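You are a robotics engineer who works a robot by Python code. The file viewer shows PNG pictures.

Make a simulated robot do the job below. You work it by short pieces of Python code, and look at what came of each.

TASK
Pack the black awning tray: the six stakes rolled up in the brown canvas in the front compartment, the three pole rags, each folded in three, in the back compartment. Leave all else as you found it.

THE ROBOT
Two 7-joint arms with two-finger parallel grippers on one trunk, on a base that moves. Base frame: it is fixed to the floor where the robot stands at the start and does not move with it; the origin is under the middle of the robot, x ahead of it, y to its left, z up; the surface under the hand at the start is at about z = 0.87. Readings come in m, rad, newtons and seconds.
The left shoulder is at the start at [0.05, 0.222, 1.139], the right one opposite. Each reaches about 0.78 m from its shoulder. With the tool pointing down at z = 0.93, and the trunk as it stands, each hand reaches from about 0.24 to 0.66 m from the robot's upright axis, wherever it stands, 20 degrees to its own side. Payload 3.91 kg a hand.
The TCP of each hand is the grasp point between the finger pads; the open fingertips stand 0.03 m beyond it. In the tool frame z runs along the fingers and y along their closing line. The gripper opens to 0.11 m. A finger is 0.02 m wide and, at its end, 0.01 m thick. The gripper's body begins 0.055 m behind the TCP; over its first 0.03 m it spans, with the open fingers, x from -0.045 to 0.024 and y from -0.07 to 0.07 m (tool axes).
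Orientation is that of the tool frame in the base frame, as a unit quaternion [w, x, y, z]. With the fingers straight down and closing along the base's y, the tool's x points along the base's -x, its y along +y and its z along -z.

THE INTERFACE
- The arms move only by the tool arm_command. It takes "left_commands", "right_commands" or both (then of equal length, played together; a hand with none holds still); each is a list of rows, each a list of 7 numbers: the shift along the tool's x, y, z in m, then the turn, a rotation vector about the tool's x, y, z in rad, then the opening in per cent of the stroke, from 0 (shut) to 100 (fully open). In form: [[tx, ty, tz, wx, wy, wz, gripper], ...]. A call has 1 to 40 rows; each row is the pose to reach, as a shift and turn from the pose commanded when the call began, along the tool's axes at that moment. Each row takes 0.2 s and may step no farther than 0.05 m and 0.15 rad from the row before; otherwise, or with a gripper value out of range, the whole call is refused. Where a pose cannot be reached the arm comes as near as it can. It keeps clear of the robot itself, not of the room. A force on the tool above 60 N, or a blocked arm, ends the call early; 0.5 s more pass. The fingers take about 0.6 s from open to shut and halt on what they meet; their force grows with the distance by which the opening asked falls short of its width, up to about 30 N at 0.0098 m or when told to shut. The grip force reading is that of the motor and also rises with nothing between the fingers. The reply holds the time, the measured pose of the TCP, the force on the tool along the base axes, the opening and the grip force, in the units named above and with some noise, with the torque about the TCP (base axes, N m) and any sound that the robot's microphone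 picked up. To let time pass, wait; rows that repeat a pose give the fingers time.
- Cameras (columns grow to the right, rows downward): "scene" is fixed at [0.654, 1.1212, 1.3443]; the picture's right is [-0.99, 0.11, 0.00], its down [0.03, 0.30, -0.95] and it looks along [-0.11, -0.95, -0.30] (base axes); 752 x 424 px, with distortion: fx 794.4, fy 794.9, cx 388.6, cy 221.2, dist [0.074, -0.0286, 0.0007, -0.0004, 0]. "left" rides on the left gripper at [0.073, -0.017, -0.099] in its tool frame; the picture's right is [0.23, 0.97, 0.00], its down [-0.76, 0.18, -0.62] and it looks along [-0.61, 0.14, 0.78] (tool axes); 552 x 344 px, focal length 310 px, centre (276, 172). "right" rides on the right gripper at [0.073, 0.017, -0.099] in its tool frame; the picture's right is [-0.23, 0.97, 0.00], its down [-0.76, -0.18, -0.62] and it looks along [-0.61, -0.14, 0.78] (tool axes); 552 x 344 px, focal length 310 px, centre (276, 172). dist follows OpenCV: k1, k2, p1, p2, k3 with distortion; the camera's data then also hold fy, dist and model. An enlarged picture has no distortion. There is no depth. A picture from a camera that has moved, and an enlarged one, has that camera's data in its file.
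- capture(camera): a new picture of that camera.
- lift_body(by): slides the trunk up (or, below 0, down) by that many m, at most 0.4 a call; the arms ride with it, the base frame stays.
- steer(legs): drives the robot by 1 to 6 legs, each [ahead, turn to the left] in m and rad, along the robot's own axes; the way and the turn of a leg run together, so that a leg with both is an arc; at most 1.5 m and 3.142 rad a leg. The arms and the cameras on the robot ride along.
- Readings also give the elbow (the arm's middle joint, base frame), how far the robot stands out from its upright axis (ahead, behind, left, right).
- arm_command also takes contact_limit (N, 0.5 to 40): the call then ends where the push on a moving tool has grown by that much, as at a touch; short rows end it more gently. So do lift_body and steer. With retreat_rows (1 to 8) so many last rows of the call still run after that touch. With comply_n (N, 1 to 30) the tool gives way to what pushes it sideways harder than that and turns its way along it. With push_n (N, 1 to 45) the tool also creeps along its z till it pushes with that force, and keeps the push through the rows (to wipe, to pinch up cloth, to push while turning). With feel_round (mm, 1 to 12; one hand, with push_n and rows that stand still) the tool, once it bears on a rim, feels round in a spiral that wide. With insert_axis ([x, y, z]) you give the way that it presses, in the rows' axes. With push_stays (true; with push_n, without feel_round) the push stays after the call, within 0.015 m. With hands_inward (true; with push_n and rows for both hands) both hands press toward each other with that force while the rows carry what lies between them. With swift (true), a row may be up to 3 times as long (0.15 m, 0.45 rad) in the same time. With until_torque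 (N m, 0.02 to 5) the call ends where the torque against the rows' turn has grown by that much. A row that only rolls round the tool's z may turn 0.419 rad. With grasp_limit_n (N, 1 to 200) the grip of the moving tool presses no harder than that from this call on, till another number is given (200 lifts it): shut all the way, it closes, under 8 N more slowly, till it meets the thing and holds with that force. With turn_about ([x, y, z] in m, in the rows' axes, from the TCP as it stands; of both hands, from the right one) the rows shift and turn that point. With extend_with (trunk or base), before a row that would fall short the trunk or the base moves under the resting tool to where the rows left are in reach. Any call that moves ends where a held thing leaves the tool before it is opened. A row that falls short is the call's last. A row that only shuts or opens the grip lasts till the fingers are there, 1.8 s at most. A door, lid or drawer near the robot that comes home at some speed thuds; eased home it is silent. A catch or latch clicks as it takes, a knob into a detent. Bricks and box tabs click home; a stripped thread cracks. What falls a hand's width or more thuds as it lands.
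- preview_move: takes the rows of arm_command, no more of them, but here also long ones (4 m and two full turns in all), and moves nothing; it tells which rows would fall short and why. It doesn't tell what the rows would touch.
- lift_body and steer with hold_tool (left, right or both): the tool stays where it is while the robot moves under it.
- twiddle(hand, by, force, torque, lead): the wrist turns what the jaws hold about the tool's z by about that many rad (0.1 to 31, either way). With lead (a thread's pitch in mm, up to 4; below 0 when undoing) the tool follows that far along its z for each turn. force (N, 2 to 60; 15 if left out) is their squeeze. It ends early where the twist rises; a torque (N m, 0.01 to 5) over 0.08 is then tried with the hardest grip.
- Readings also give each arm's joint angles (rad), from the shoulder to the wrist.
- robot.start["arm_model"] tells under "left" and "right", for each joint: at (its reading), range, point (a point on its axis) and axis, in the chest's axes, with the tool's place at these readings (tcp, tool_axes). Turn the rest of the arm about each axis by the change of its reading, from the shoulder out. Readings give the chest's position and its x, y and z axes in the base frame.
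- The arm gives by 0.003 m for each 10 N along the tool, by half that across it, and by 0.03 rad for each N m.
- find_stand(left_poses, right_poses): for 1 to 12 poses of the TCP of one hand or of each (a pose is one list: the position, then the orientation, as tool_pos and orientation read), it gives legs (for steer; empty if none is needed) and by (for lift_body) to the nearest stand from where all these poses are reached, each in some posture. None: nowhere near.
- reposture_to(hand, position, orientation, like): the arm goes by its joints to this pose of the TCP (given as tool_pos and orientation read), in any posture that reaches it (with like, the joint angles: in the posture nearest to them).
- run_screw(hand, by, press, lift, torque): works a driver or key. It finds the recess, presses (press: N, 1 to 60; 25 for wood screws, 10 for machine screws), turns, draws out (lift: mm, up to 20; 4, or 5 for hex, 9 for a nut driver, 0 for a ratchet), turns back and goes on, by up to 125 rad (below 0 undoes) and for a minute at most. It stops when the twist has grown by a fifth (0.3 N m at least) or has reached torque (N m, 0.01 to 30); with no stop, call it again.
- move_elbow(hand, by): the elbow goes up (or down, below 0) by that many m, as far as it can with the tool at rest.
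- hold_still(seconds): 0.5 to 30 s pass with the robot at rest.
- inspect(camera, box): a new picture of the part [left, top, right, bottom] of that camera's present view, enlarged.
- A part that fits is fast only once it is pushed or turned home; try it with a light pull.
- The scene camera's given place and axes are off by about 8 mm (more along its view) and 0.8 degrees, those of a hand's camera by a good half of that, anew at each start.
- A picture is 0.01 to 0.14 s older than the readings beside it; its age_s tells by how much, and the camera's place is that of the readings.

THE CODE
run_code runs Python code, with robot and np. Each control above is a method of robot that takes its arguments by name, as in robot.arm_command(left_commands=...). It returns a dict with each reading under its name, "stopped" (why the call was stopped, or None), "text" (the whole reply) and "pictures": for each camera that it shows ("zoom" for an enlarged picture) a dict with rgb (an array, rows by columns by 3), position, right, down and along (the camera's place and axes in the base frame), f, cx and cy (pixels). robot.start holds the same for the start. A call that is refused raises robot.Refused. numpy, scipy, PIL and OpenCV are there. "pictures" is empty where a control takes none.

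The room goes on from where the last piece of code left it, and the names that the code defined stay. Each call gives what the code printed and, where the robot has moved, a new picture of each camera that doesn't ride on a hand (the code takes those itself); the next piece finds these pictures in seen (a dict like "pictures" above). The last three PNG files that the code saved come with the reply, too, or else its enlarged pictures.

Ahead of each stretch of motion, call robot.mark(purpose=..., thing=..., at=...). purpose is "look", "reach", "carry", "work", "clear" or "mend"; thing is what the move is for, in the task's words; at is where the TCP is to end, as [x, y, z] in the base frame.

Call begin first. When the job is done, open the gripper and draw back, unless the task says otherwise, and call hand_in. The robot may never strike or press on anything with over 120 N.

Request:
begin()

```text
The code runs in /workdir/runs/start0.
time_s: 0.0
left_tool_pos: [0.4816, 0.1231, 1.0027]
left_orientation: [0.0, -0.002, 1.0, -0.002]
left_wrist_force: [0.0, 0.0, 0.0]
left_moment: [0.0, 0.0, 0.0]
left_gripper_width: 0.11
left_finger_force: 0.1
left_joint angles: [1.632, 0.536, -1.482, 1.553, 1.623, -1.689, 1.025]
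left_elbow: [0.315, 0.357, 1.157]
right_tool_pos: [0.4573, -0.2495, 1.0472]
right_orientation: [0.0, -0.002, 1.0, 0.0]
right_wrist_force: [0.0, 0.0, 0.0]
right_moment: [0.0, 0.0, 0.0]
right_gripper_width: 0.11
right_finger_force: 0.1
right_joint angles: [1.868, 0.888, -1.653, 1.686, -1.368, 1.696, -2.344]
right_elbow: [0.245, -0.441, 1.197]
trunk travel left (down, up): [-0.381, 0.101]
robot x, y, heading: [-0.002, 0.0017, 0.0]
stands out: [0.53, 0.29, 0.42, 0.51]
chest position: [-0.0, -0.0, 1.1391]
chest axes: [[1.0, 0.0, 0.0], [0.0, 1.0, 0.0], [0.0, 0.0, 1.0]]
at 0 s; pictures: scene
```

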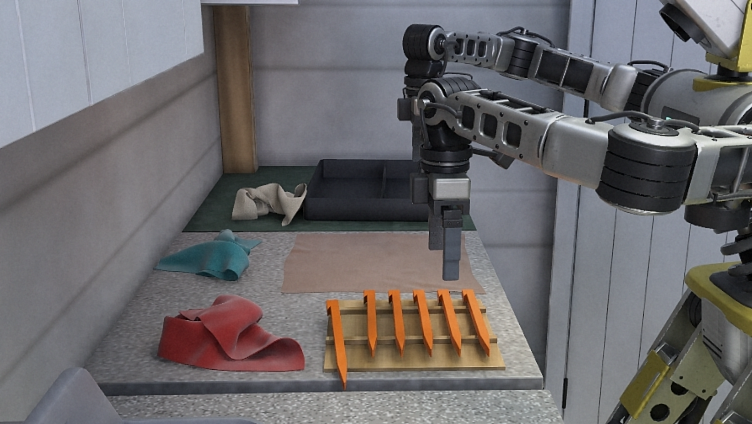

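```python
from PIL import Image
import cv2, json
print(robot.start.keys())
print(robot.start['arm_model'])
def save(p,name,scale=1):
    im=Image.fromarray(p['rgb'])
    if scale!=1: im=im.resize((int(im.width*scale),int(im.height*scale)),Image.LANCZOS)
    im.save(name)
S0=robot.capture(camera='scene')['pictures']['scene']
print({k:v for k,v in S0.items() if k!='rgb'})
L0=robot.capture(camera='left')['pictures']['left']
R0=robot.capture(camera='right')['pictures']['right']
print({k:v for k,v in L0.items() if k!='rgb'})
save(S0,'s.png',2);save(L0,'l.png',2);save(R0,'r.png',2)
```

```text
dict_keys(['stopped', 'text', 'time_s', 'left_tool_pos', 'left_orientation', 'left_wrist_force', 'left_moment', 'left_gripper_width', 'left_finger_force', 'left_joint angles', 'left_elbow', 'right_tool_pos', 'right_orientation', 'right_wrist_force', 'right_moment', 'right_gripper_width', 'right_finger_force', 'right_joint angles', 'right_elbow', 'trunk travel left (down, up)', 'robot x, y, heading', 'stands out', 'chest position', 'chest axes', 'pictures', 'arm_model'])
{'left': {'at': [1.63153, 0.53599, -1.48213, 1.55264, 1.62263, -1.68861, 1.02538], 'range': [[-1.15192, 2.96706], [-0.40143, 2.56563], [-2.56563, 2.56563], [0.03491, 2.51327], [-2.86234, 2.86234], [-2.00713, 2.00713], [-3.00197, 3.00197]], 'point': [[0.05, 0.1578, 0.0], [0.05, 0.2222, 0.0], [0.1266, 0.2678, 0.0047], [0.3154, 0.3571, 0.0179], [0.3801, 0.2896, 0.03], [0.4816, 0.1237, 0.0535], [0.4816, 0.1235, -0.0015]], 'axis': [[0.0, -1.0, 0.0], [-0.0607, 0.0, 0.9982], [-0.8582, -0.5107, -0.0521], [0.1056, -0.0762, -0.9915], [-0.5179, 0.847, -0.1202], [-0.8533, -0.5215, 0.0014], [-0.0002, 0.003, 1.0]], 'slides': [False, False, False, False, False, False, False], 'tcp': [0.4816, 0.1231, -0.1365], 'tool_axes': [[-1.0, -0.0031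, -0.0002], [-0.0031, 1.0, -0.003], [0.0002, -0.003, -1.0]]}, 'right': {'at': [1.86803, 0.8889, -1.65352, 1.68529, -1.36816, 1.69629, -2.34415], 'range': [[-1.15192, 2.96706], [-0.40143, 2.56563], [-2.56563, 2.56563], [0.03491, 2.51327], [-2.86234, 2.86234], [-2.00713, 2.00713], [-3.00197, 3.00197]], 'point': [[0.05, -0.1578, 0.0], [0.05, -0.2222, 0.0], [0.1038, -0.2916, 0.0165], [0.2446, -0.4407, 0.0579], [0.3219, -0.389, 0.0735], [0.4571, -0.2495, 0.0981], [0.4571, -0.2495, 0.0431]], 'axis': [[0.0, -1.0, 0.0], [0.2929, 0.0, -0.9561], [0.6026, -0.7764, 0.1846], [-0.2306, 0.052, 0.9717], [0.6901, 0.7127, 0.1256], [-0.7183, 0.6957, -0.0006], [0.0008, -0.0001, -1.0]], 'slides': [False, False, False, False, False, False, False], 'tcp': [0.4572, -0.2495, -0.0919], 'tool_axes': [[-1.0, -0.0039, -0.0008], [-0.0039, 1.0, -0.0001], [0.0008, -0.0001, -1.0]]}}
{'position': array([0.654 , 1.1212, 1.3443]), 'right': array([-0.9938,  0.1115,  0.    ]), 'down': array([ 0.0331,  0.2952, -0.9549]), 'along': array([-0.1064, -0.9489, -0.2971]), 'f': 794.4, 'cx': 388.6, 'cy': 221.2, 'fy': 794.9, 'dist': array([ 0.074 , -0.0286,  0.0007, -0.0004,  0.    ]), 'model': 'radial', 'age_s': 0.11}
{'position': array([0.4072, 0.1066, 1.1024]), 'right': array([-0.2304,  0.9731, -0.0024]), 'down': array([0.7607, 0.1817, 0.6231]), 'along': array([ 0.6068,  0.1417, -0.7822]), 'f': 309.7, 'cx': 276.0, 'cy': 172.0, 'age_s': 0.095}
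at 0 s; pictures: s.png, l.png, r.png
```

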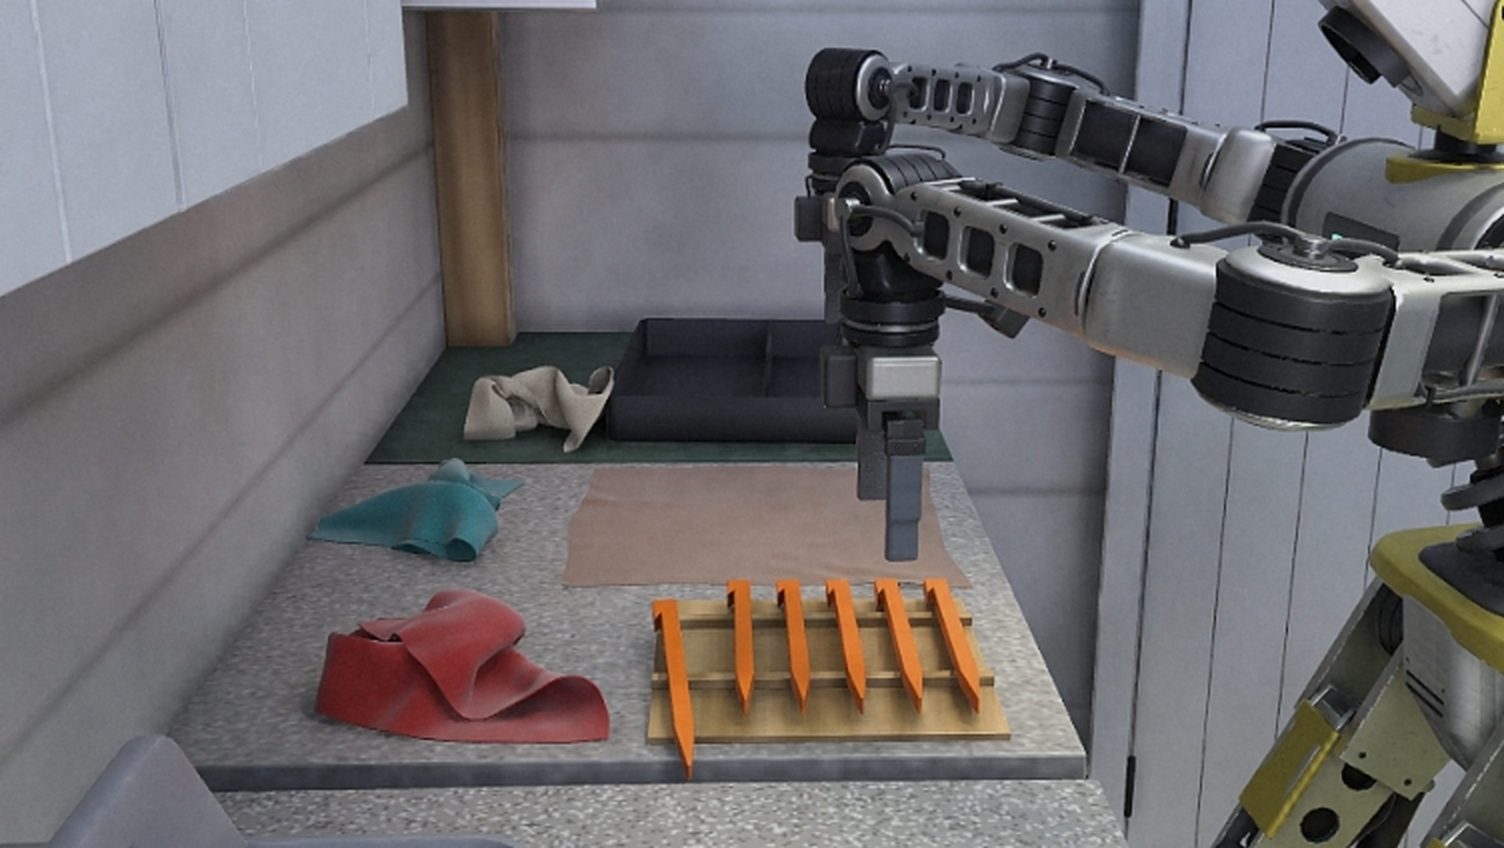

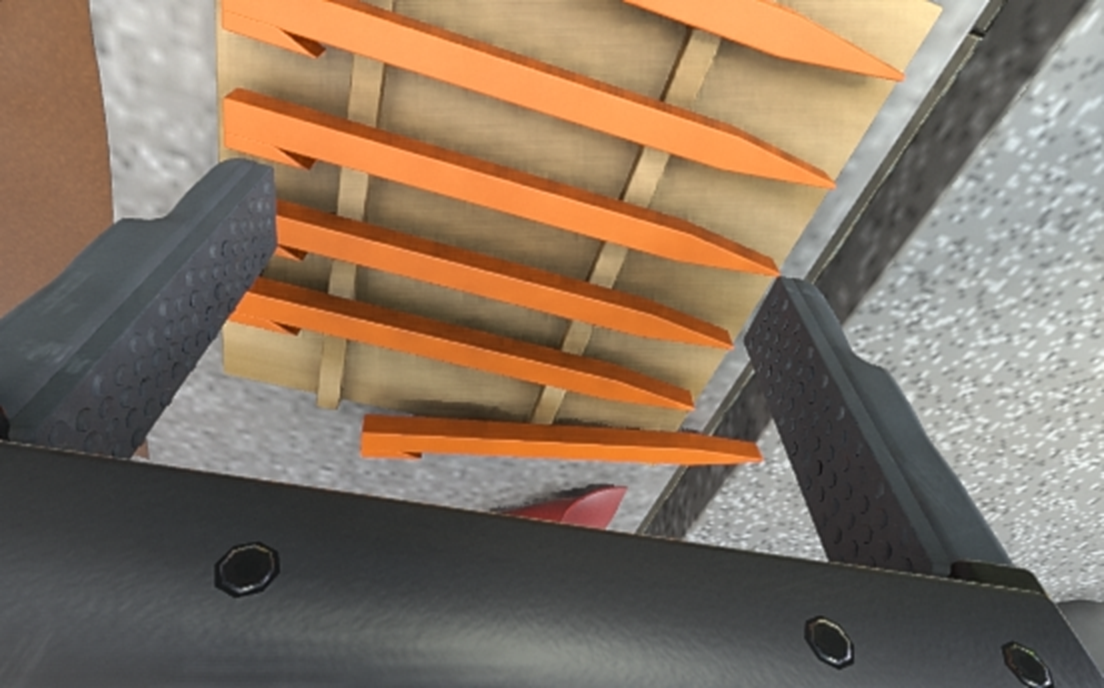

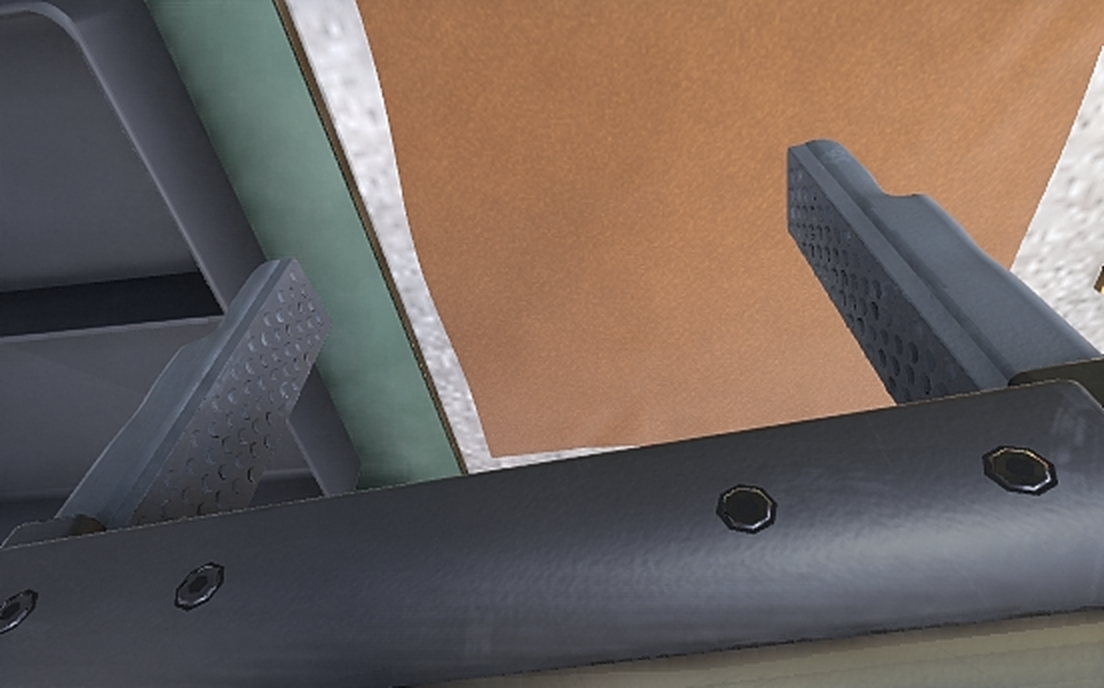

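```python
def zoom(cam,box,name=None):
    r=robot.inspect(camera=cam,box=box)
    p=r['pictures']['zoom']
    if name: save(p,name)
    return p
Z1=zoom('scene',[140,270,330,390],'z1.png')
Z2=zoom('scene',[140,200,290,300],'z2.png')
Z3=zoom('scene',[210,140,490,250],'z3.png')
print(Z1['rgb'].shape,{k:v for k,v in Z1.items() if k!='rgb'})
```

```text
(421, 752, 3) {'position': array([0.654 , 1.1212, 1.3443]), 'right': array([-0.9938,  0.1115,  0.    ]), 'down': array([ 0.0331,  0.2952, -0.9549]), 'along': array([-0.1064, -0.9489, -0.2971]), 'f': 2792.4, 'cx': 912.0, 'cy': -170.2, 'age_s': 0.11}
at 0 s; pictures: z1.png, z2.png, z3.png
```

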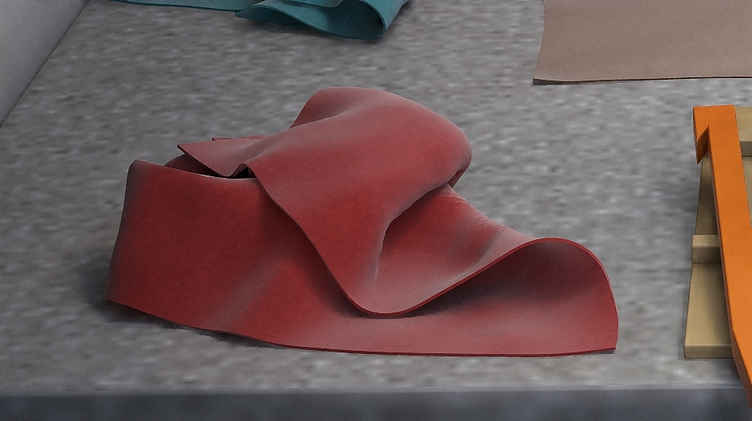

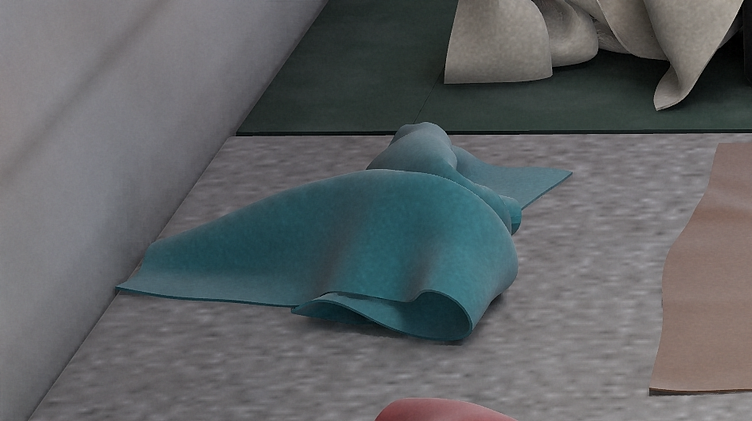

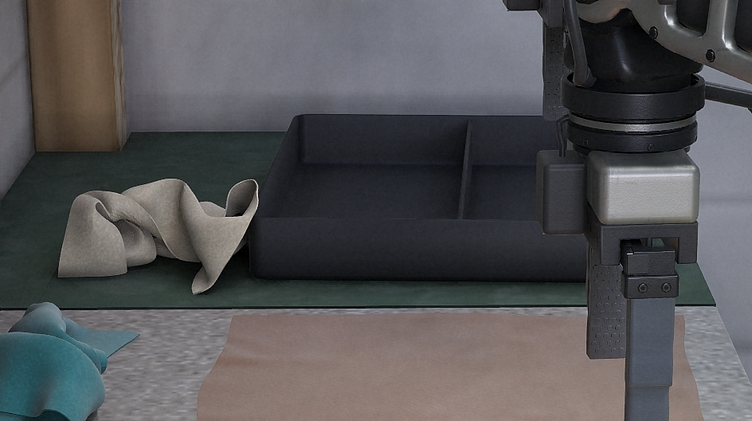

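```python
from scipy.spatial.transform import Rotation as Rot
def ray(p,u,v):
    fy=p.get('fy',p['f'])
    if 'dist' in p and p['dist'] is not None:
        K=np.array([[p['f'],0,p['cx']],[0,fy,p['cy']],[0,0,1.]])
        x,y=cv2.undistortPoints(np.array([[[u,v]]],float),K,np.array(p['dist']))[0,0]
    else: x=(u-p['cx'])/p['f']; y=(v-p['cy'])/fy
    d=np.array(p['along'])+x*np.array(p['right'])+y*np.array(p['down'])
    return d/np.linalg.norm(d)
def bp(p,u,v,z=0.87):
    d=ray(p,u,v); o=np.array(p['position']); return o+d*(z-o[2])/d[2]
def proj(p,P):
    P=np.asarray(P,float)-np.array(p['position'])
    zz=P@np.array(p['along']); x=P@np.array(p['right'])/zz; y=P@np.array(p['down'])/zz
    if 'dist' in p and p['dist'] is not None:
        k1,k2,p1,p2,k3=p['dist']; r2=x*x+y*y; k=1+k1*r2+k2*r2**2+k3*r2**3
        x,y=x*k+2*p1*x*y+p2*(r2+2*x*x), y*k+p1*(r2+2*y*y)+2*p2*x*y
    u=p['f']*x+p['cx']; v=p.get('fy',p['f'])*y+p['cy']
    return np.stack([np.where(zz>0,u,-1e4),np.where(zz>0,v,-1e4)],-1)
def tri(obs):
    A=np.zeros((3,3));b=np.zeros(3)
    for p,u,v in obs:
        d=ray(p,u,v);M=np.eye(3)-np.outer(d,d);A+=M;b+=M@np.array(p['position'])
    X=np.linalg.solve(A,b)
    res=[np.linalg.norm(np.cross(X-np.array(p['position']),ray(p,u,v))) for p,u,v in obs]
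    return X,np.round(res,4)
def top(p,z=0.87,xr=(0.3,1.0),yr=(-0.8,0.45),ppm=1000,name=None,grid=0.05):
    # top view: x up, y to the left
    xs=np.arange(xr[1],xr[0],-1/ppm); ys=np.arange(yr[1],yr[0],-1/ppm)
    X,Y=np.meshgrid(xs,ys,indexing='ij')
    uv=proj(p,np.stack([X,Y,np.full_like(X,z)],-1)).astype(np.float32)
    im=cv2.remap(np.ascontiguousarray(p['rgb']),uv[...,0],uv[...,1],cv2.INTER_CUBIC)
    if grid:
        ov=im.copy()
        for x in np.arange(np.ceil(xr[0]/grid)*grid,xr[1],grid):
            r=int(round((xr[1]-x)*ppm)); cv2.line(ov,(0,r),(im.shape[1],r),(255,255,0),1)
        for y in np.arange(np.ceil(yr[0]/grid)*grid,yr[1],grid):
            c=int(round((yr[1]-y)*ppm)); cv2.line(ov,(c,0),(c,im.shape[0]),(255,255,0),1)
        im=cv2.addWeighted(ov,0.3,im,0.7,0)
        for x in np.arange(np.ceil(xr[0]/grid)*grid,xr[1],grid):
            r=int(round((xr[1]-x)*ppm)); cv2.putText(im,'%.2f'%x,(2,r-2),0,0.4,(255,255,0),1)
        for y in np.arange(np.ceil(yr[0]/grid)*grid,yr[1],grid):
            c=int(round((yr[1]-y)*ppm)); cv2.putText(im,'%.2f'%y,(c+2,12),0,0.35,(255,255,0),1)
    if name: Image.fromarray(im).save(name)
    return im
top(S0,name='t1.png',yr=(-0.95,0.45));top(L0,name='t2.png',xr=(0.35,0.75),yr=(-0.1,0.4),ppm=2000,z=0.87);top(R0,name='t3.png',xr=(0.3,0.75),yr=(-0.6,0.1),ppm=1600)
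```

```text
at 0 s; pictures: t1.png, t2.png, t3.png
```

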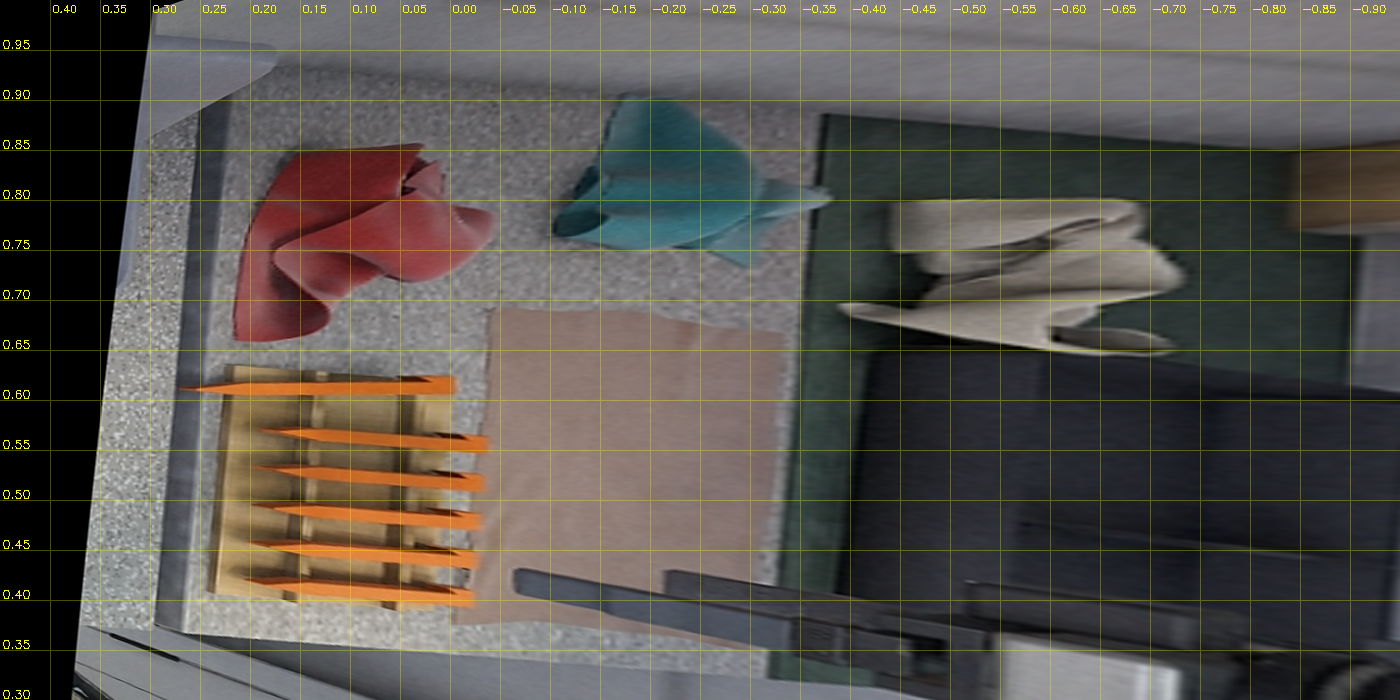

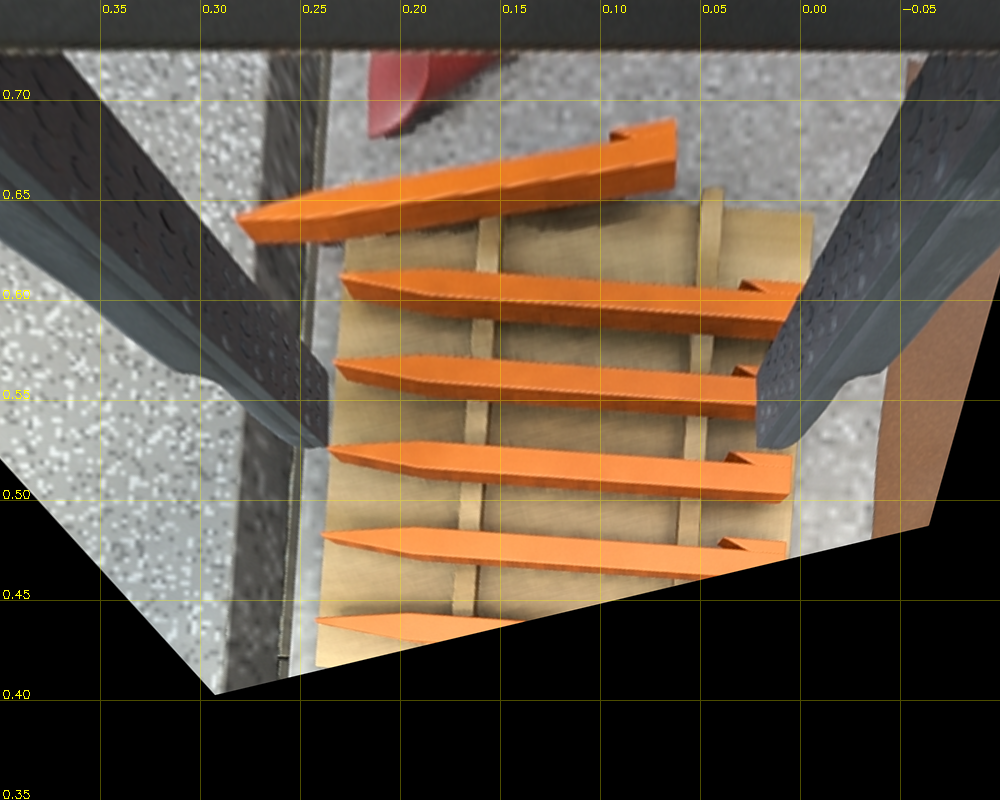

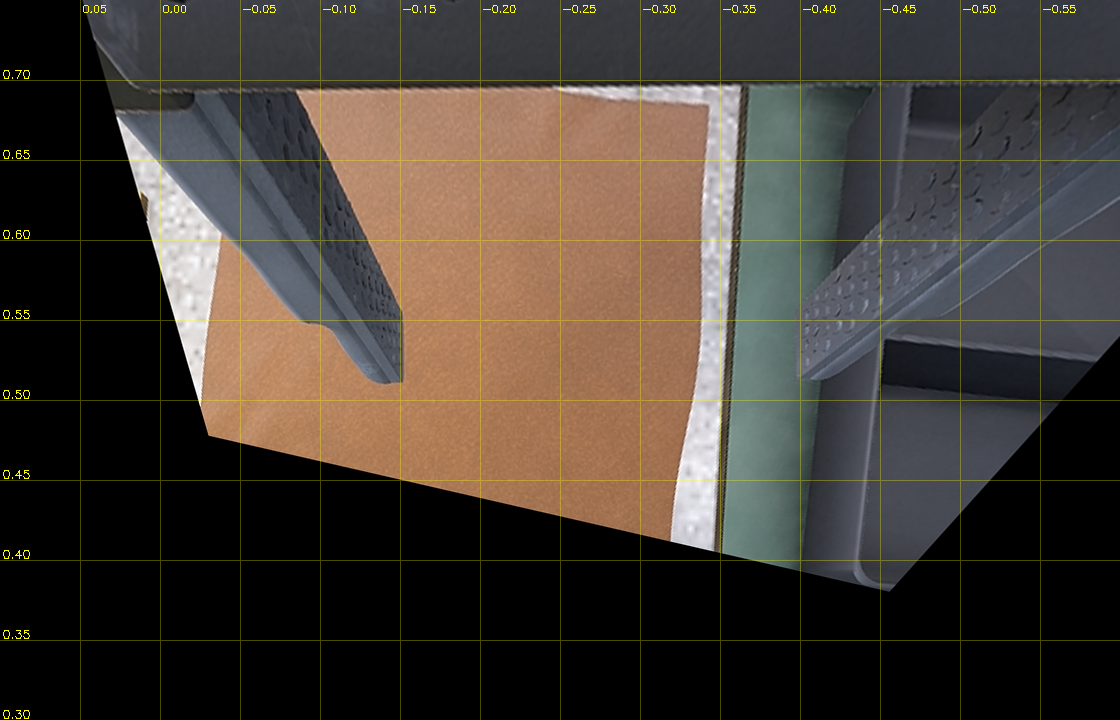

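```python
Z4=zoom('scene',[310,275,520,395]);save(Z4,'z1.png',2)
Z5=zoom('scene',[400,215,530,300]);save(Z5,'z2.png',2)
Z6=zoom('scene',[0,0,320,180]);save(Z6,'z3.png',1.5)
```

```text
at 0 s; pictures: z1.png, z2.png, z3.png
```

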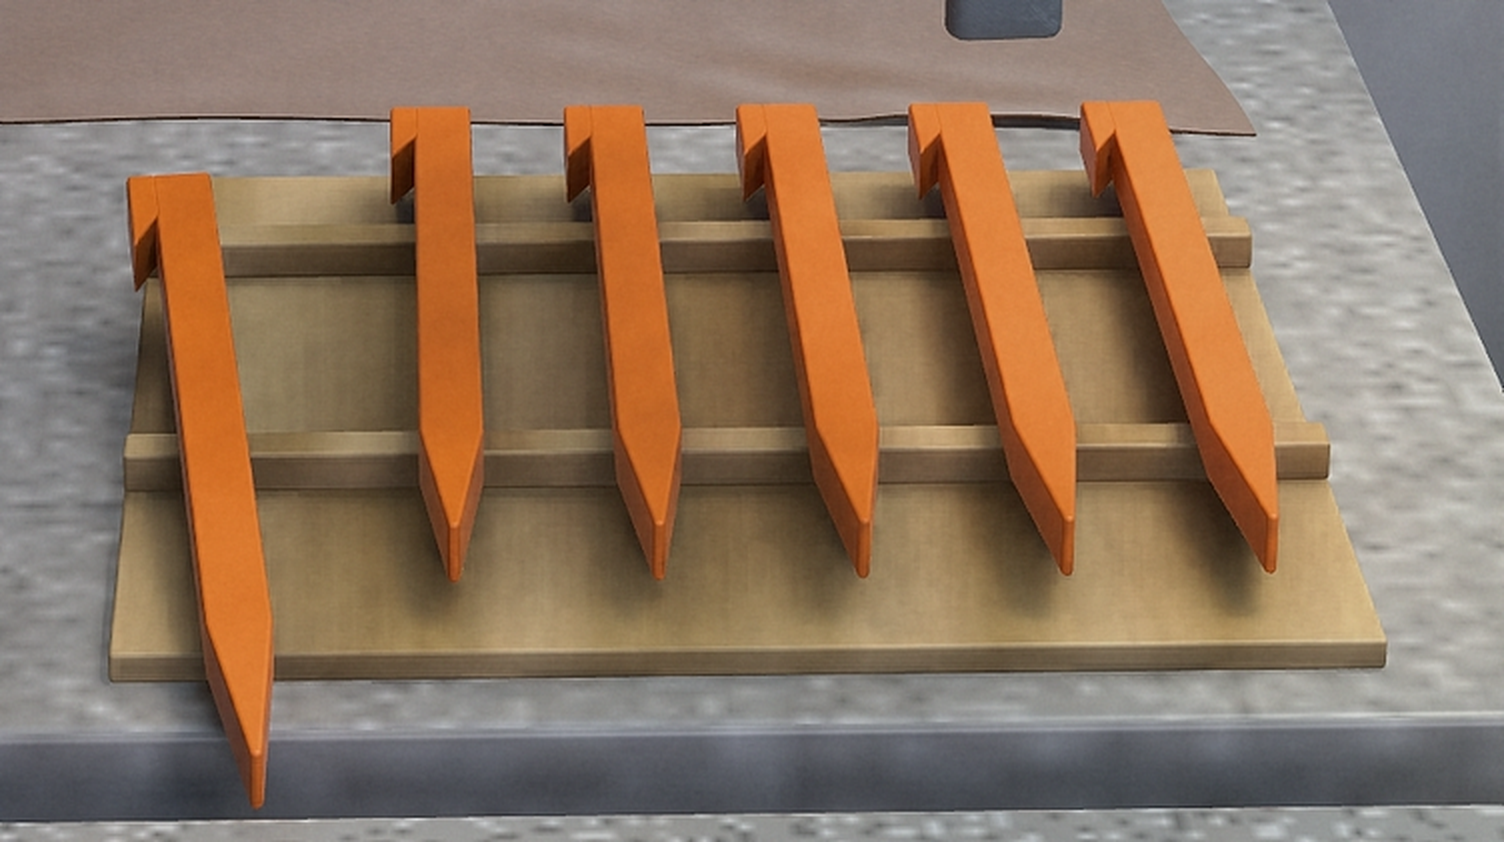

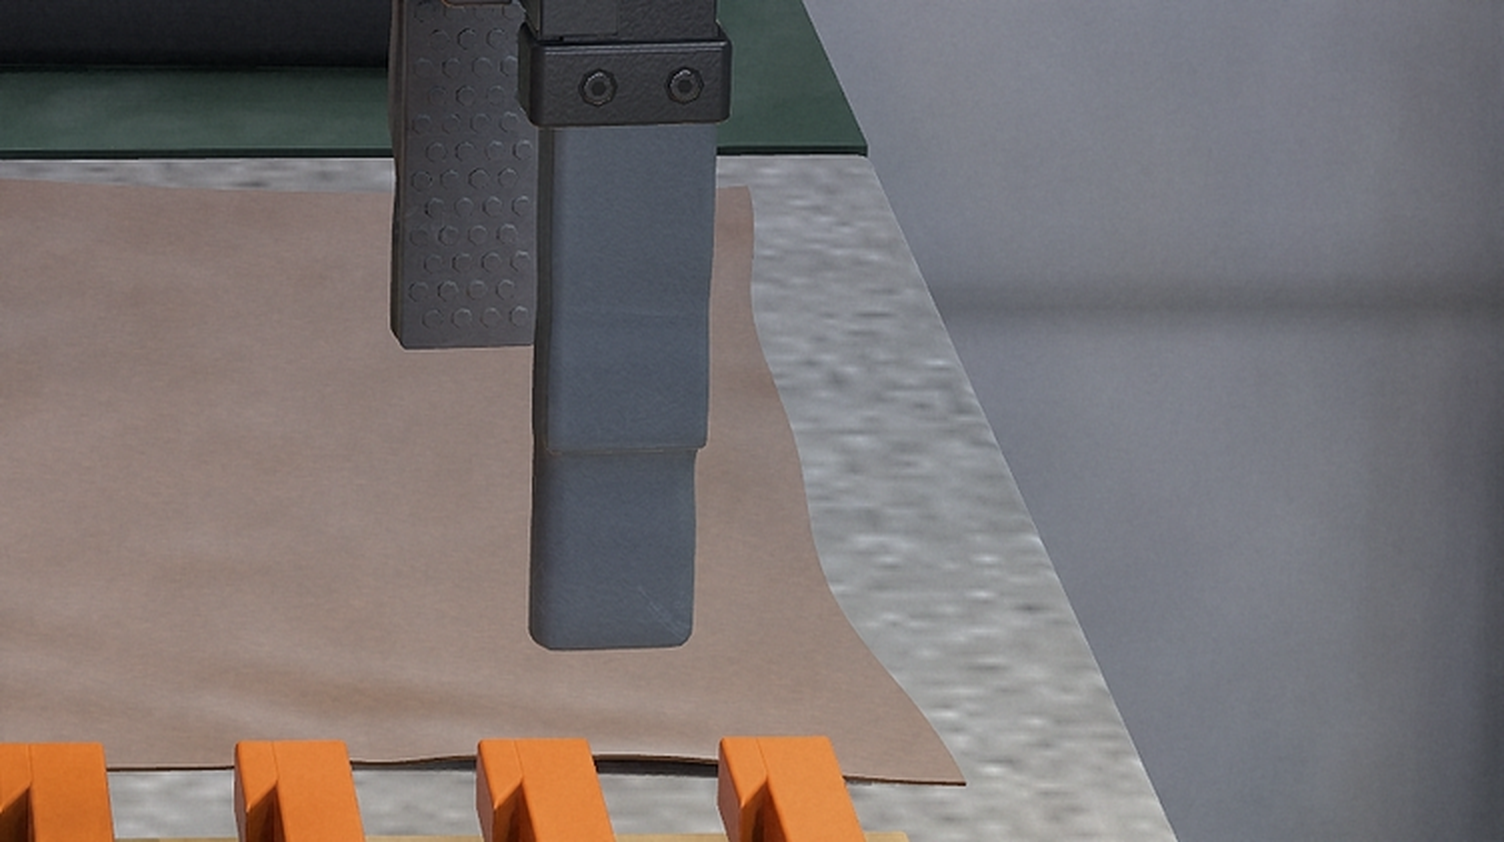

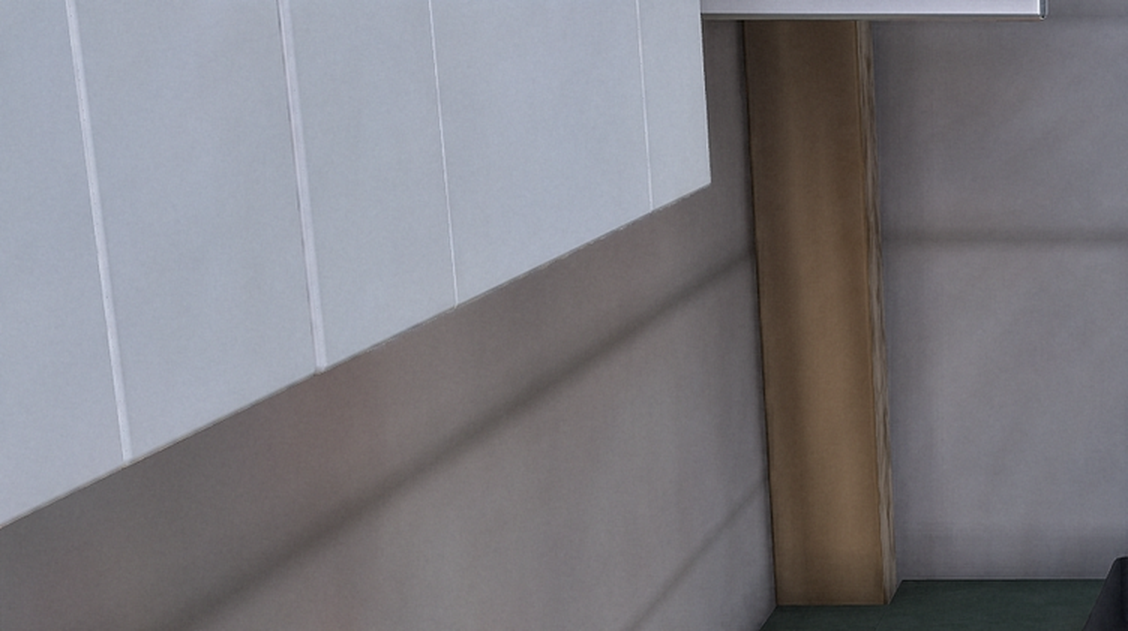

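```python
ZL1=zoom('left',[240,0,500,250]);save(ZL1,'z1.png',2.5)
ZL2=zoom('left',[30,0,290,250]);save(ZL2,'z2.png',2.5)
ZR1=zoom('right',[0,0,340,280]);save(ZR1,'z3.png',2.5)
for z in (ZL1,ZL2,ZR1): print(z['rgb'].shape,z['f'],z['cx'],z['cy'])
```

```text
(344, 552, 3) 426.2 172.2 236.7
(344, 552, 3) 426.2 379.8 236.7
(344, 552, 3) 380.5 339.1 211.3
at 0 s; pictures: z1.png, z2.png, z3.png
```

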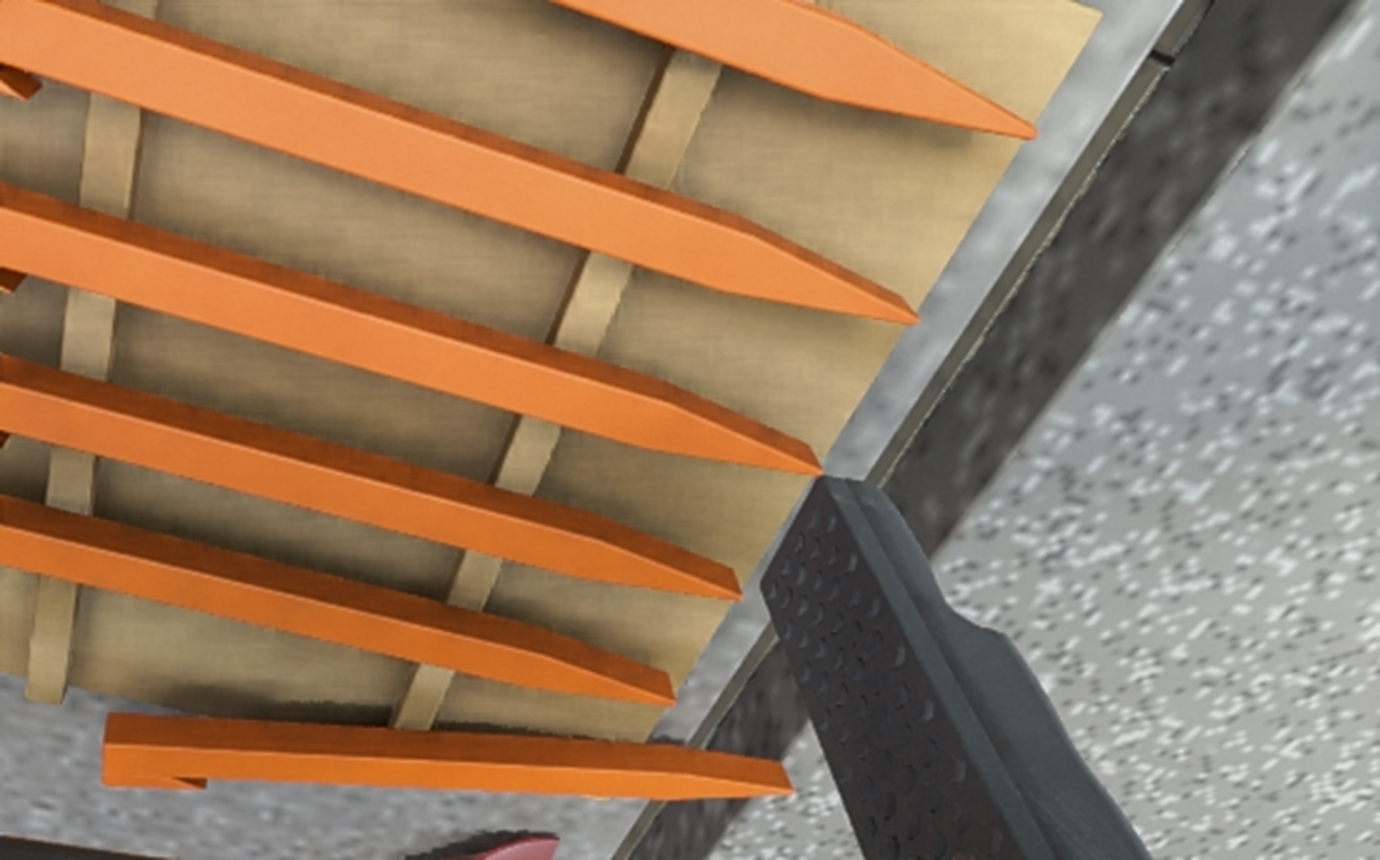

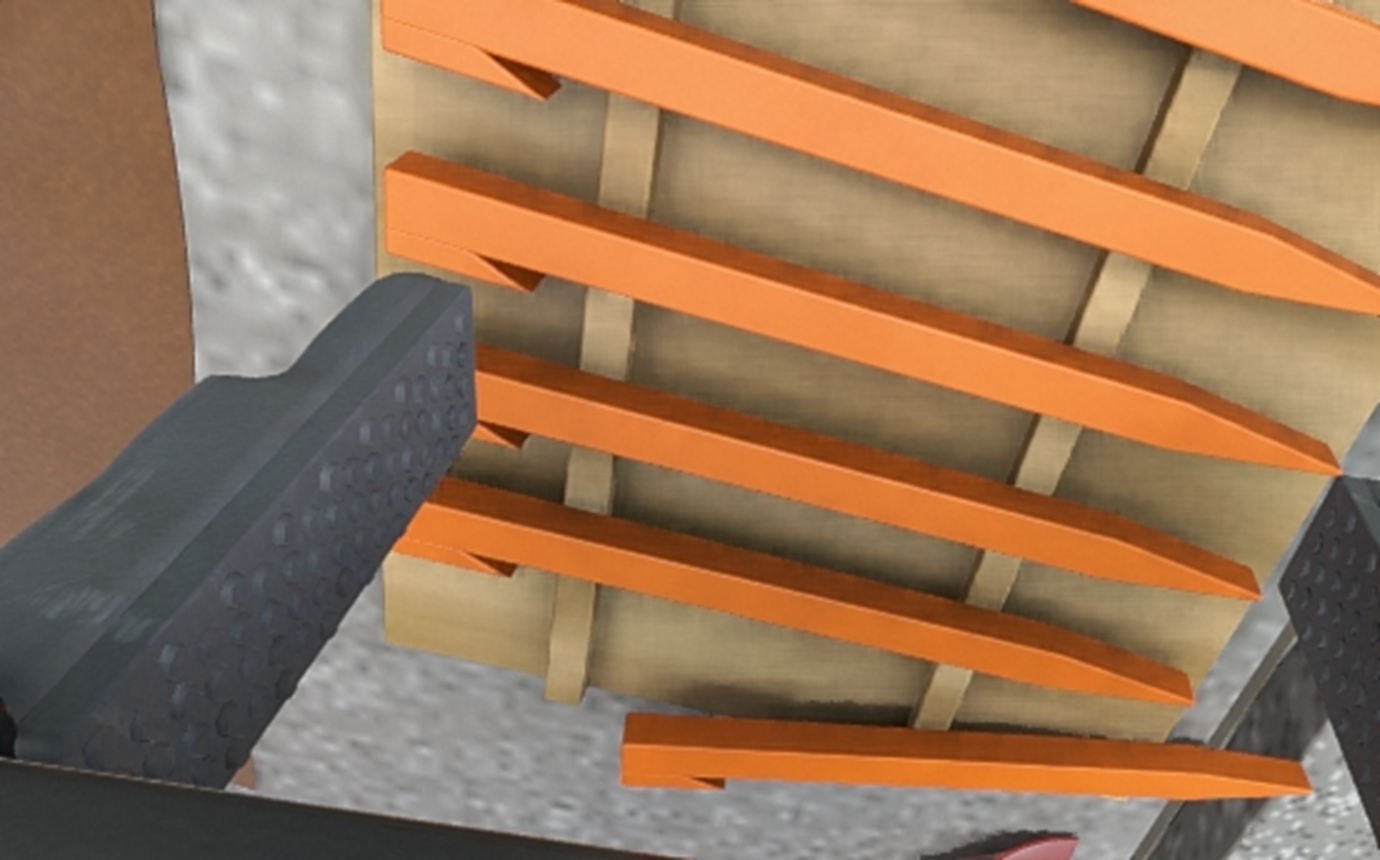

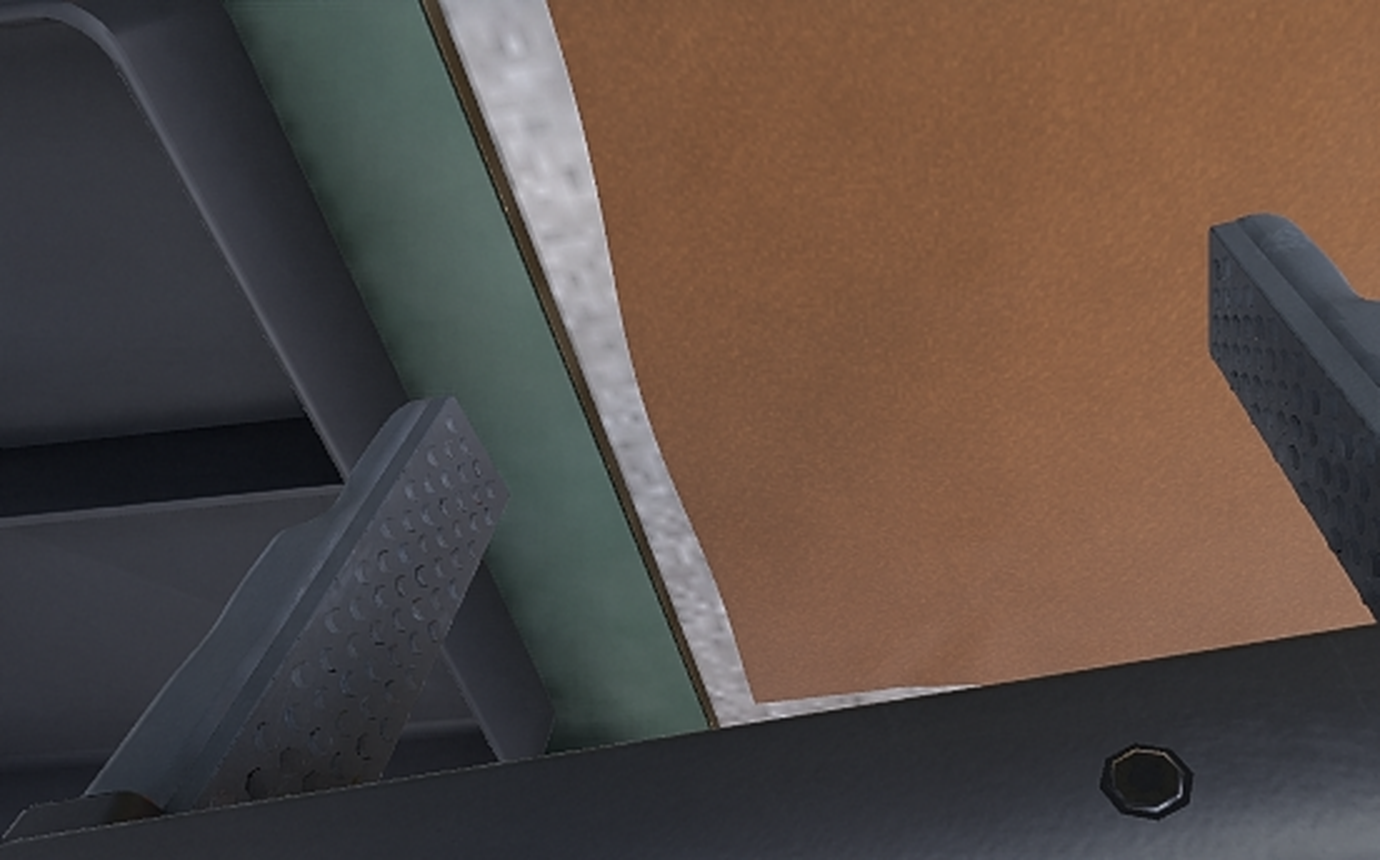

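```python
from scipy.optimize import least_squares
def q2R(q): return Rot.from_quat([q[1],q[2],q[3],q[0]]).as_matrix()
def R2q(R):
    q=Rot.from_matrix(R).as_quat(); return [q[3],q[0],q[1],q[2]]
CAL={'scene':np.zeros(6),'left':np.zeros(6),'right':np.zeros(6)}
def corr(p,c=None):
    c=CAL[p['cam']] if c is None else c
    A=np.stack([p['right'],p['down'],p['along']],1)
    U,_,Vt=np.linalg.svd(A);A=U@Vt
    A2=A@Rot.from_rotvec(c[3:]).as_matrix()
    q=dict(p);q['position']=np.array(p['position'])+A@c[:3];q['right'],q['down'],q['along']=A2.T
    return q
for p in (S0,Z1,Z2,Z3,Z4,Z5,Z6): p['cam']='scene'
for p in (L0,ZL1,ZL2): p['cam']='left'
for p in (R0,ZR1): p['cam']='right'
def px(u,v,s): return ((u+0.5)/s-0.5,(v+0.5)/s-0.5)
st=robot.start
def tp(h,loc,r=st): return np.array(r[h+'_tool_pos'])+q2R(r[h+'_orientation'])@np.array(loc)
KNOWN=[] # (pic,uv,X,sigma m)
for pic,uv,h,loc,s in [(ZL2,(470,288),'left',(0.009,-0.055,0.03),2.5),(ZL2,(476,425),'left',(-0.009,-0.055,0.03),2.5),(ZL1,(824,478),'left',(0.009,0.055,0.03),2.5),(ZL1,(761,585),'left',(-0.009,0.055,0.03),2.5),
   (ZR1,(453,396),'right',(0.009,-0.055,0.03),2.5),(ZR1,(510,495),'right',(-0.009,-0.055,0.03),2.5),(ZR1,(1211,229),'right',(0.009,0.055,0.03),2.5),(ZR1,(1211,355),'right',(-0.009,0.055,0.03),2.5),
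   (Z5,(611,648),'left',(0,0.063,0.03),2),(Z5,(470,346),'left',(0,-0.055,0.03),2)]:
    KNOWN.append((pic,px(*uv,s),tp(h,loc),0.001))
    print(np.round(proj(pic,tp(h,loc)),1),np.round(px(*uv,s),1))
PTS={}
for i,(a,b) in enumerate(zip([(1272,514),(1069,517),(864,518),(660,521),(455,523),(258,750)],[(1036,133),(917,320),(822,472),(740,598),(674,702),(792,791)])):
    PTS['tip%d'%(i+1)]=[(Z4,px(*a,2)),(ZL1,px(*b,2.5))]
PTS['board']=[(Z4,px(1386,644,2)),(ZL1,px(1102,13,2.5))]
PTS['h3n']=[(Z4,px(813,104,2)),(ZL2,px(386,170,2.5))]
PTS['h3f']=[(Z4,px(737,104,2)),(ZL2,px(387,251,2.5))]
PTS['h6n']=[(Z4,px(208,174,2)),(ZL2,px(623,745,2.5))]
PTS['h6f']=[(Z4,px(127,177,2)),(ZL2,px(622,785,2.5))]
PTS['cfr']=[(Z3,(231,315)),(ZR1,px(755,702,2.5))]
ZPRI={}
def BA():
    names=list(PTS); X0=[tri([(corr(p),*uv) for p,uv in PTS[n]])[0] for n in names]
    cams=['scene','left','right']
    sig={'scene':np.array([.006,.006,.012,.012,.012,.012]),'left':np.array([.003,.003,.005,.007,.007,.007])};sig['right']=sig['left']
    def res(x):
        c={k:x[6*i:6*i+6] for i,k in enumerate(cams)}; r=[c[k]/sig[k] for k in cams]
        for p,uv,X,s in KNOWN:
            q=corr(p,c[p['cam']]);d=np.linalg.norm(X-q['position']);r.append((proj(q,X)-uv)/p['f']*d/s)
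        for j,n in enumerate(names):
            X=x[18+3*j:21+3*j]
            for p,uv in PTS[n]:
                q=corr(p,c[p['cam']]);d=np.linalg.norm(X-q['position']);r.append((proj(q,X)-uv)/p['f']*d/0.0007)
            if n in ZPRI: r.append([(X[2]-ZPRI[n][0])/ZPRI[n][1]])
        return np.concatenate(r)
    s=least_squares(res,np.concatenate([CAL[k] for k in cams]+X0),x_scale=0.001)
    for i,k in enumerate(cams): CAL[k]=s.x[6*i:6*i+6]; print(k,np.round(CAL[k],4))
    print('rms',np.sqrt(np.mean(s.fun**2)),np.abs(s.fun).max())
    return {n:s.x[18+3*j:21+3*j] for j,n in enumerate(names)}
P=BA()
for n in P: print(n,np.round(P[n],4))
```

```text
[215.1 118. ] [187.7 114.9]
[215.5 166.7] [190.1 169.7]
[326.4 184.8] [329.3 190.9]
[305.3 224.3] [304.1 233.7]
[197.2 162.9] [180.9 158.1]
[216.5 198.5] [203.7 197.7]
[483.4 102. ] [484.1  91.3]
[483.2 146. ] [484.1 141.7]
[258.7 314.6] [305.2 323.8]
[185.3 163.3] [234.8 172.8]
scene [-0.0015  0.      0.0047  0.0015 -0.0108 -0.0072]
left [ 0.0031 -0.0027  0.011   0.0012  0.0033 -0.0021]
right [ 0.0024  0.0004  0.0079 -0.0017  0.0017  0.0014]
rms 0.4316508353393227 2.1955890020728392
tip1 [0.438  0.2259 0.8957]
tip2 [0.4744 0.2234 0.8956]
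tip3 [0.5108 0.2211 0.8958]
tip4 [0.5473 0.2183 0.8956]
tip5 [0.5835 0.2159 0.8955]
tip6 [0.6213 0.2705 0.8821]
board [0.4195 0.2376 0.8752]
h3n [0.4926 0.0261 0.8957]
h3f [0.5083 0.0248 0.8955]
h6n [0.6221 0.0764 0.9058]
h6f [0.6381 0.0767 0.9056]
cfr [ 0.6855 -0.3392  0.8692]
at 0 s; pictures: none, as the robot has not moved
```

```python
def cap(cam):
    p=robot.capture(camera=cam)['pictures'][cam];p['cam']=cam;return p
def zoom(cam,box,name=None,scale=1):
    p=robot.inspect(camera=cam,box=box)['pictures']['zoom'];p['cam']=cam
    if name: save(p,name,scale)
    return p
def B(p,u,v,z=0.87,s=1): return np.round(bp(corr(p),*px(u,v,s),z),4)
Z7=zoom('scene',[290,145,440,230])
a=(np.clip(Z7['rgb']/255.*2.2,0,1)**0.8*255).astype(np.uint8)
Image.fromarray(a).resize((1504,842),Image.LANCZOS).save('z1.png')
top(corr(S0),name='t1.png',yr=(-0.95,0.45))
print('canvas',B(S0,563,585,s=2),B(S0,594,469,s=2),B(Z5,966,783,s=2),B(Z5,749,187,s=2))
print('counter',B(S0,1086,755,s=2),B(Z5,868,157,s=2),B(S0,364,463,s=2),B(S0,160,760,s=2))
```

```text
canvas [ 0.7055 -0.0462  0.87  ] [ 0.6848 -0.3354  0.87  ] [ 0.3882 -0.0095  0.87  ] [ 0.365  -0.3095  0.87  ]
counter [0.3772 0.2581 0.87  ] [ 0.3381 -0.3261  0.87  ] [ 0.9038 -0.3738  0.87  ] [0.9388 0.2092 0.87  ]
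at 0 s; pictures: z1.png, t1.png
```

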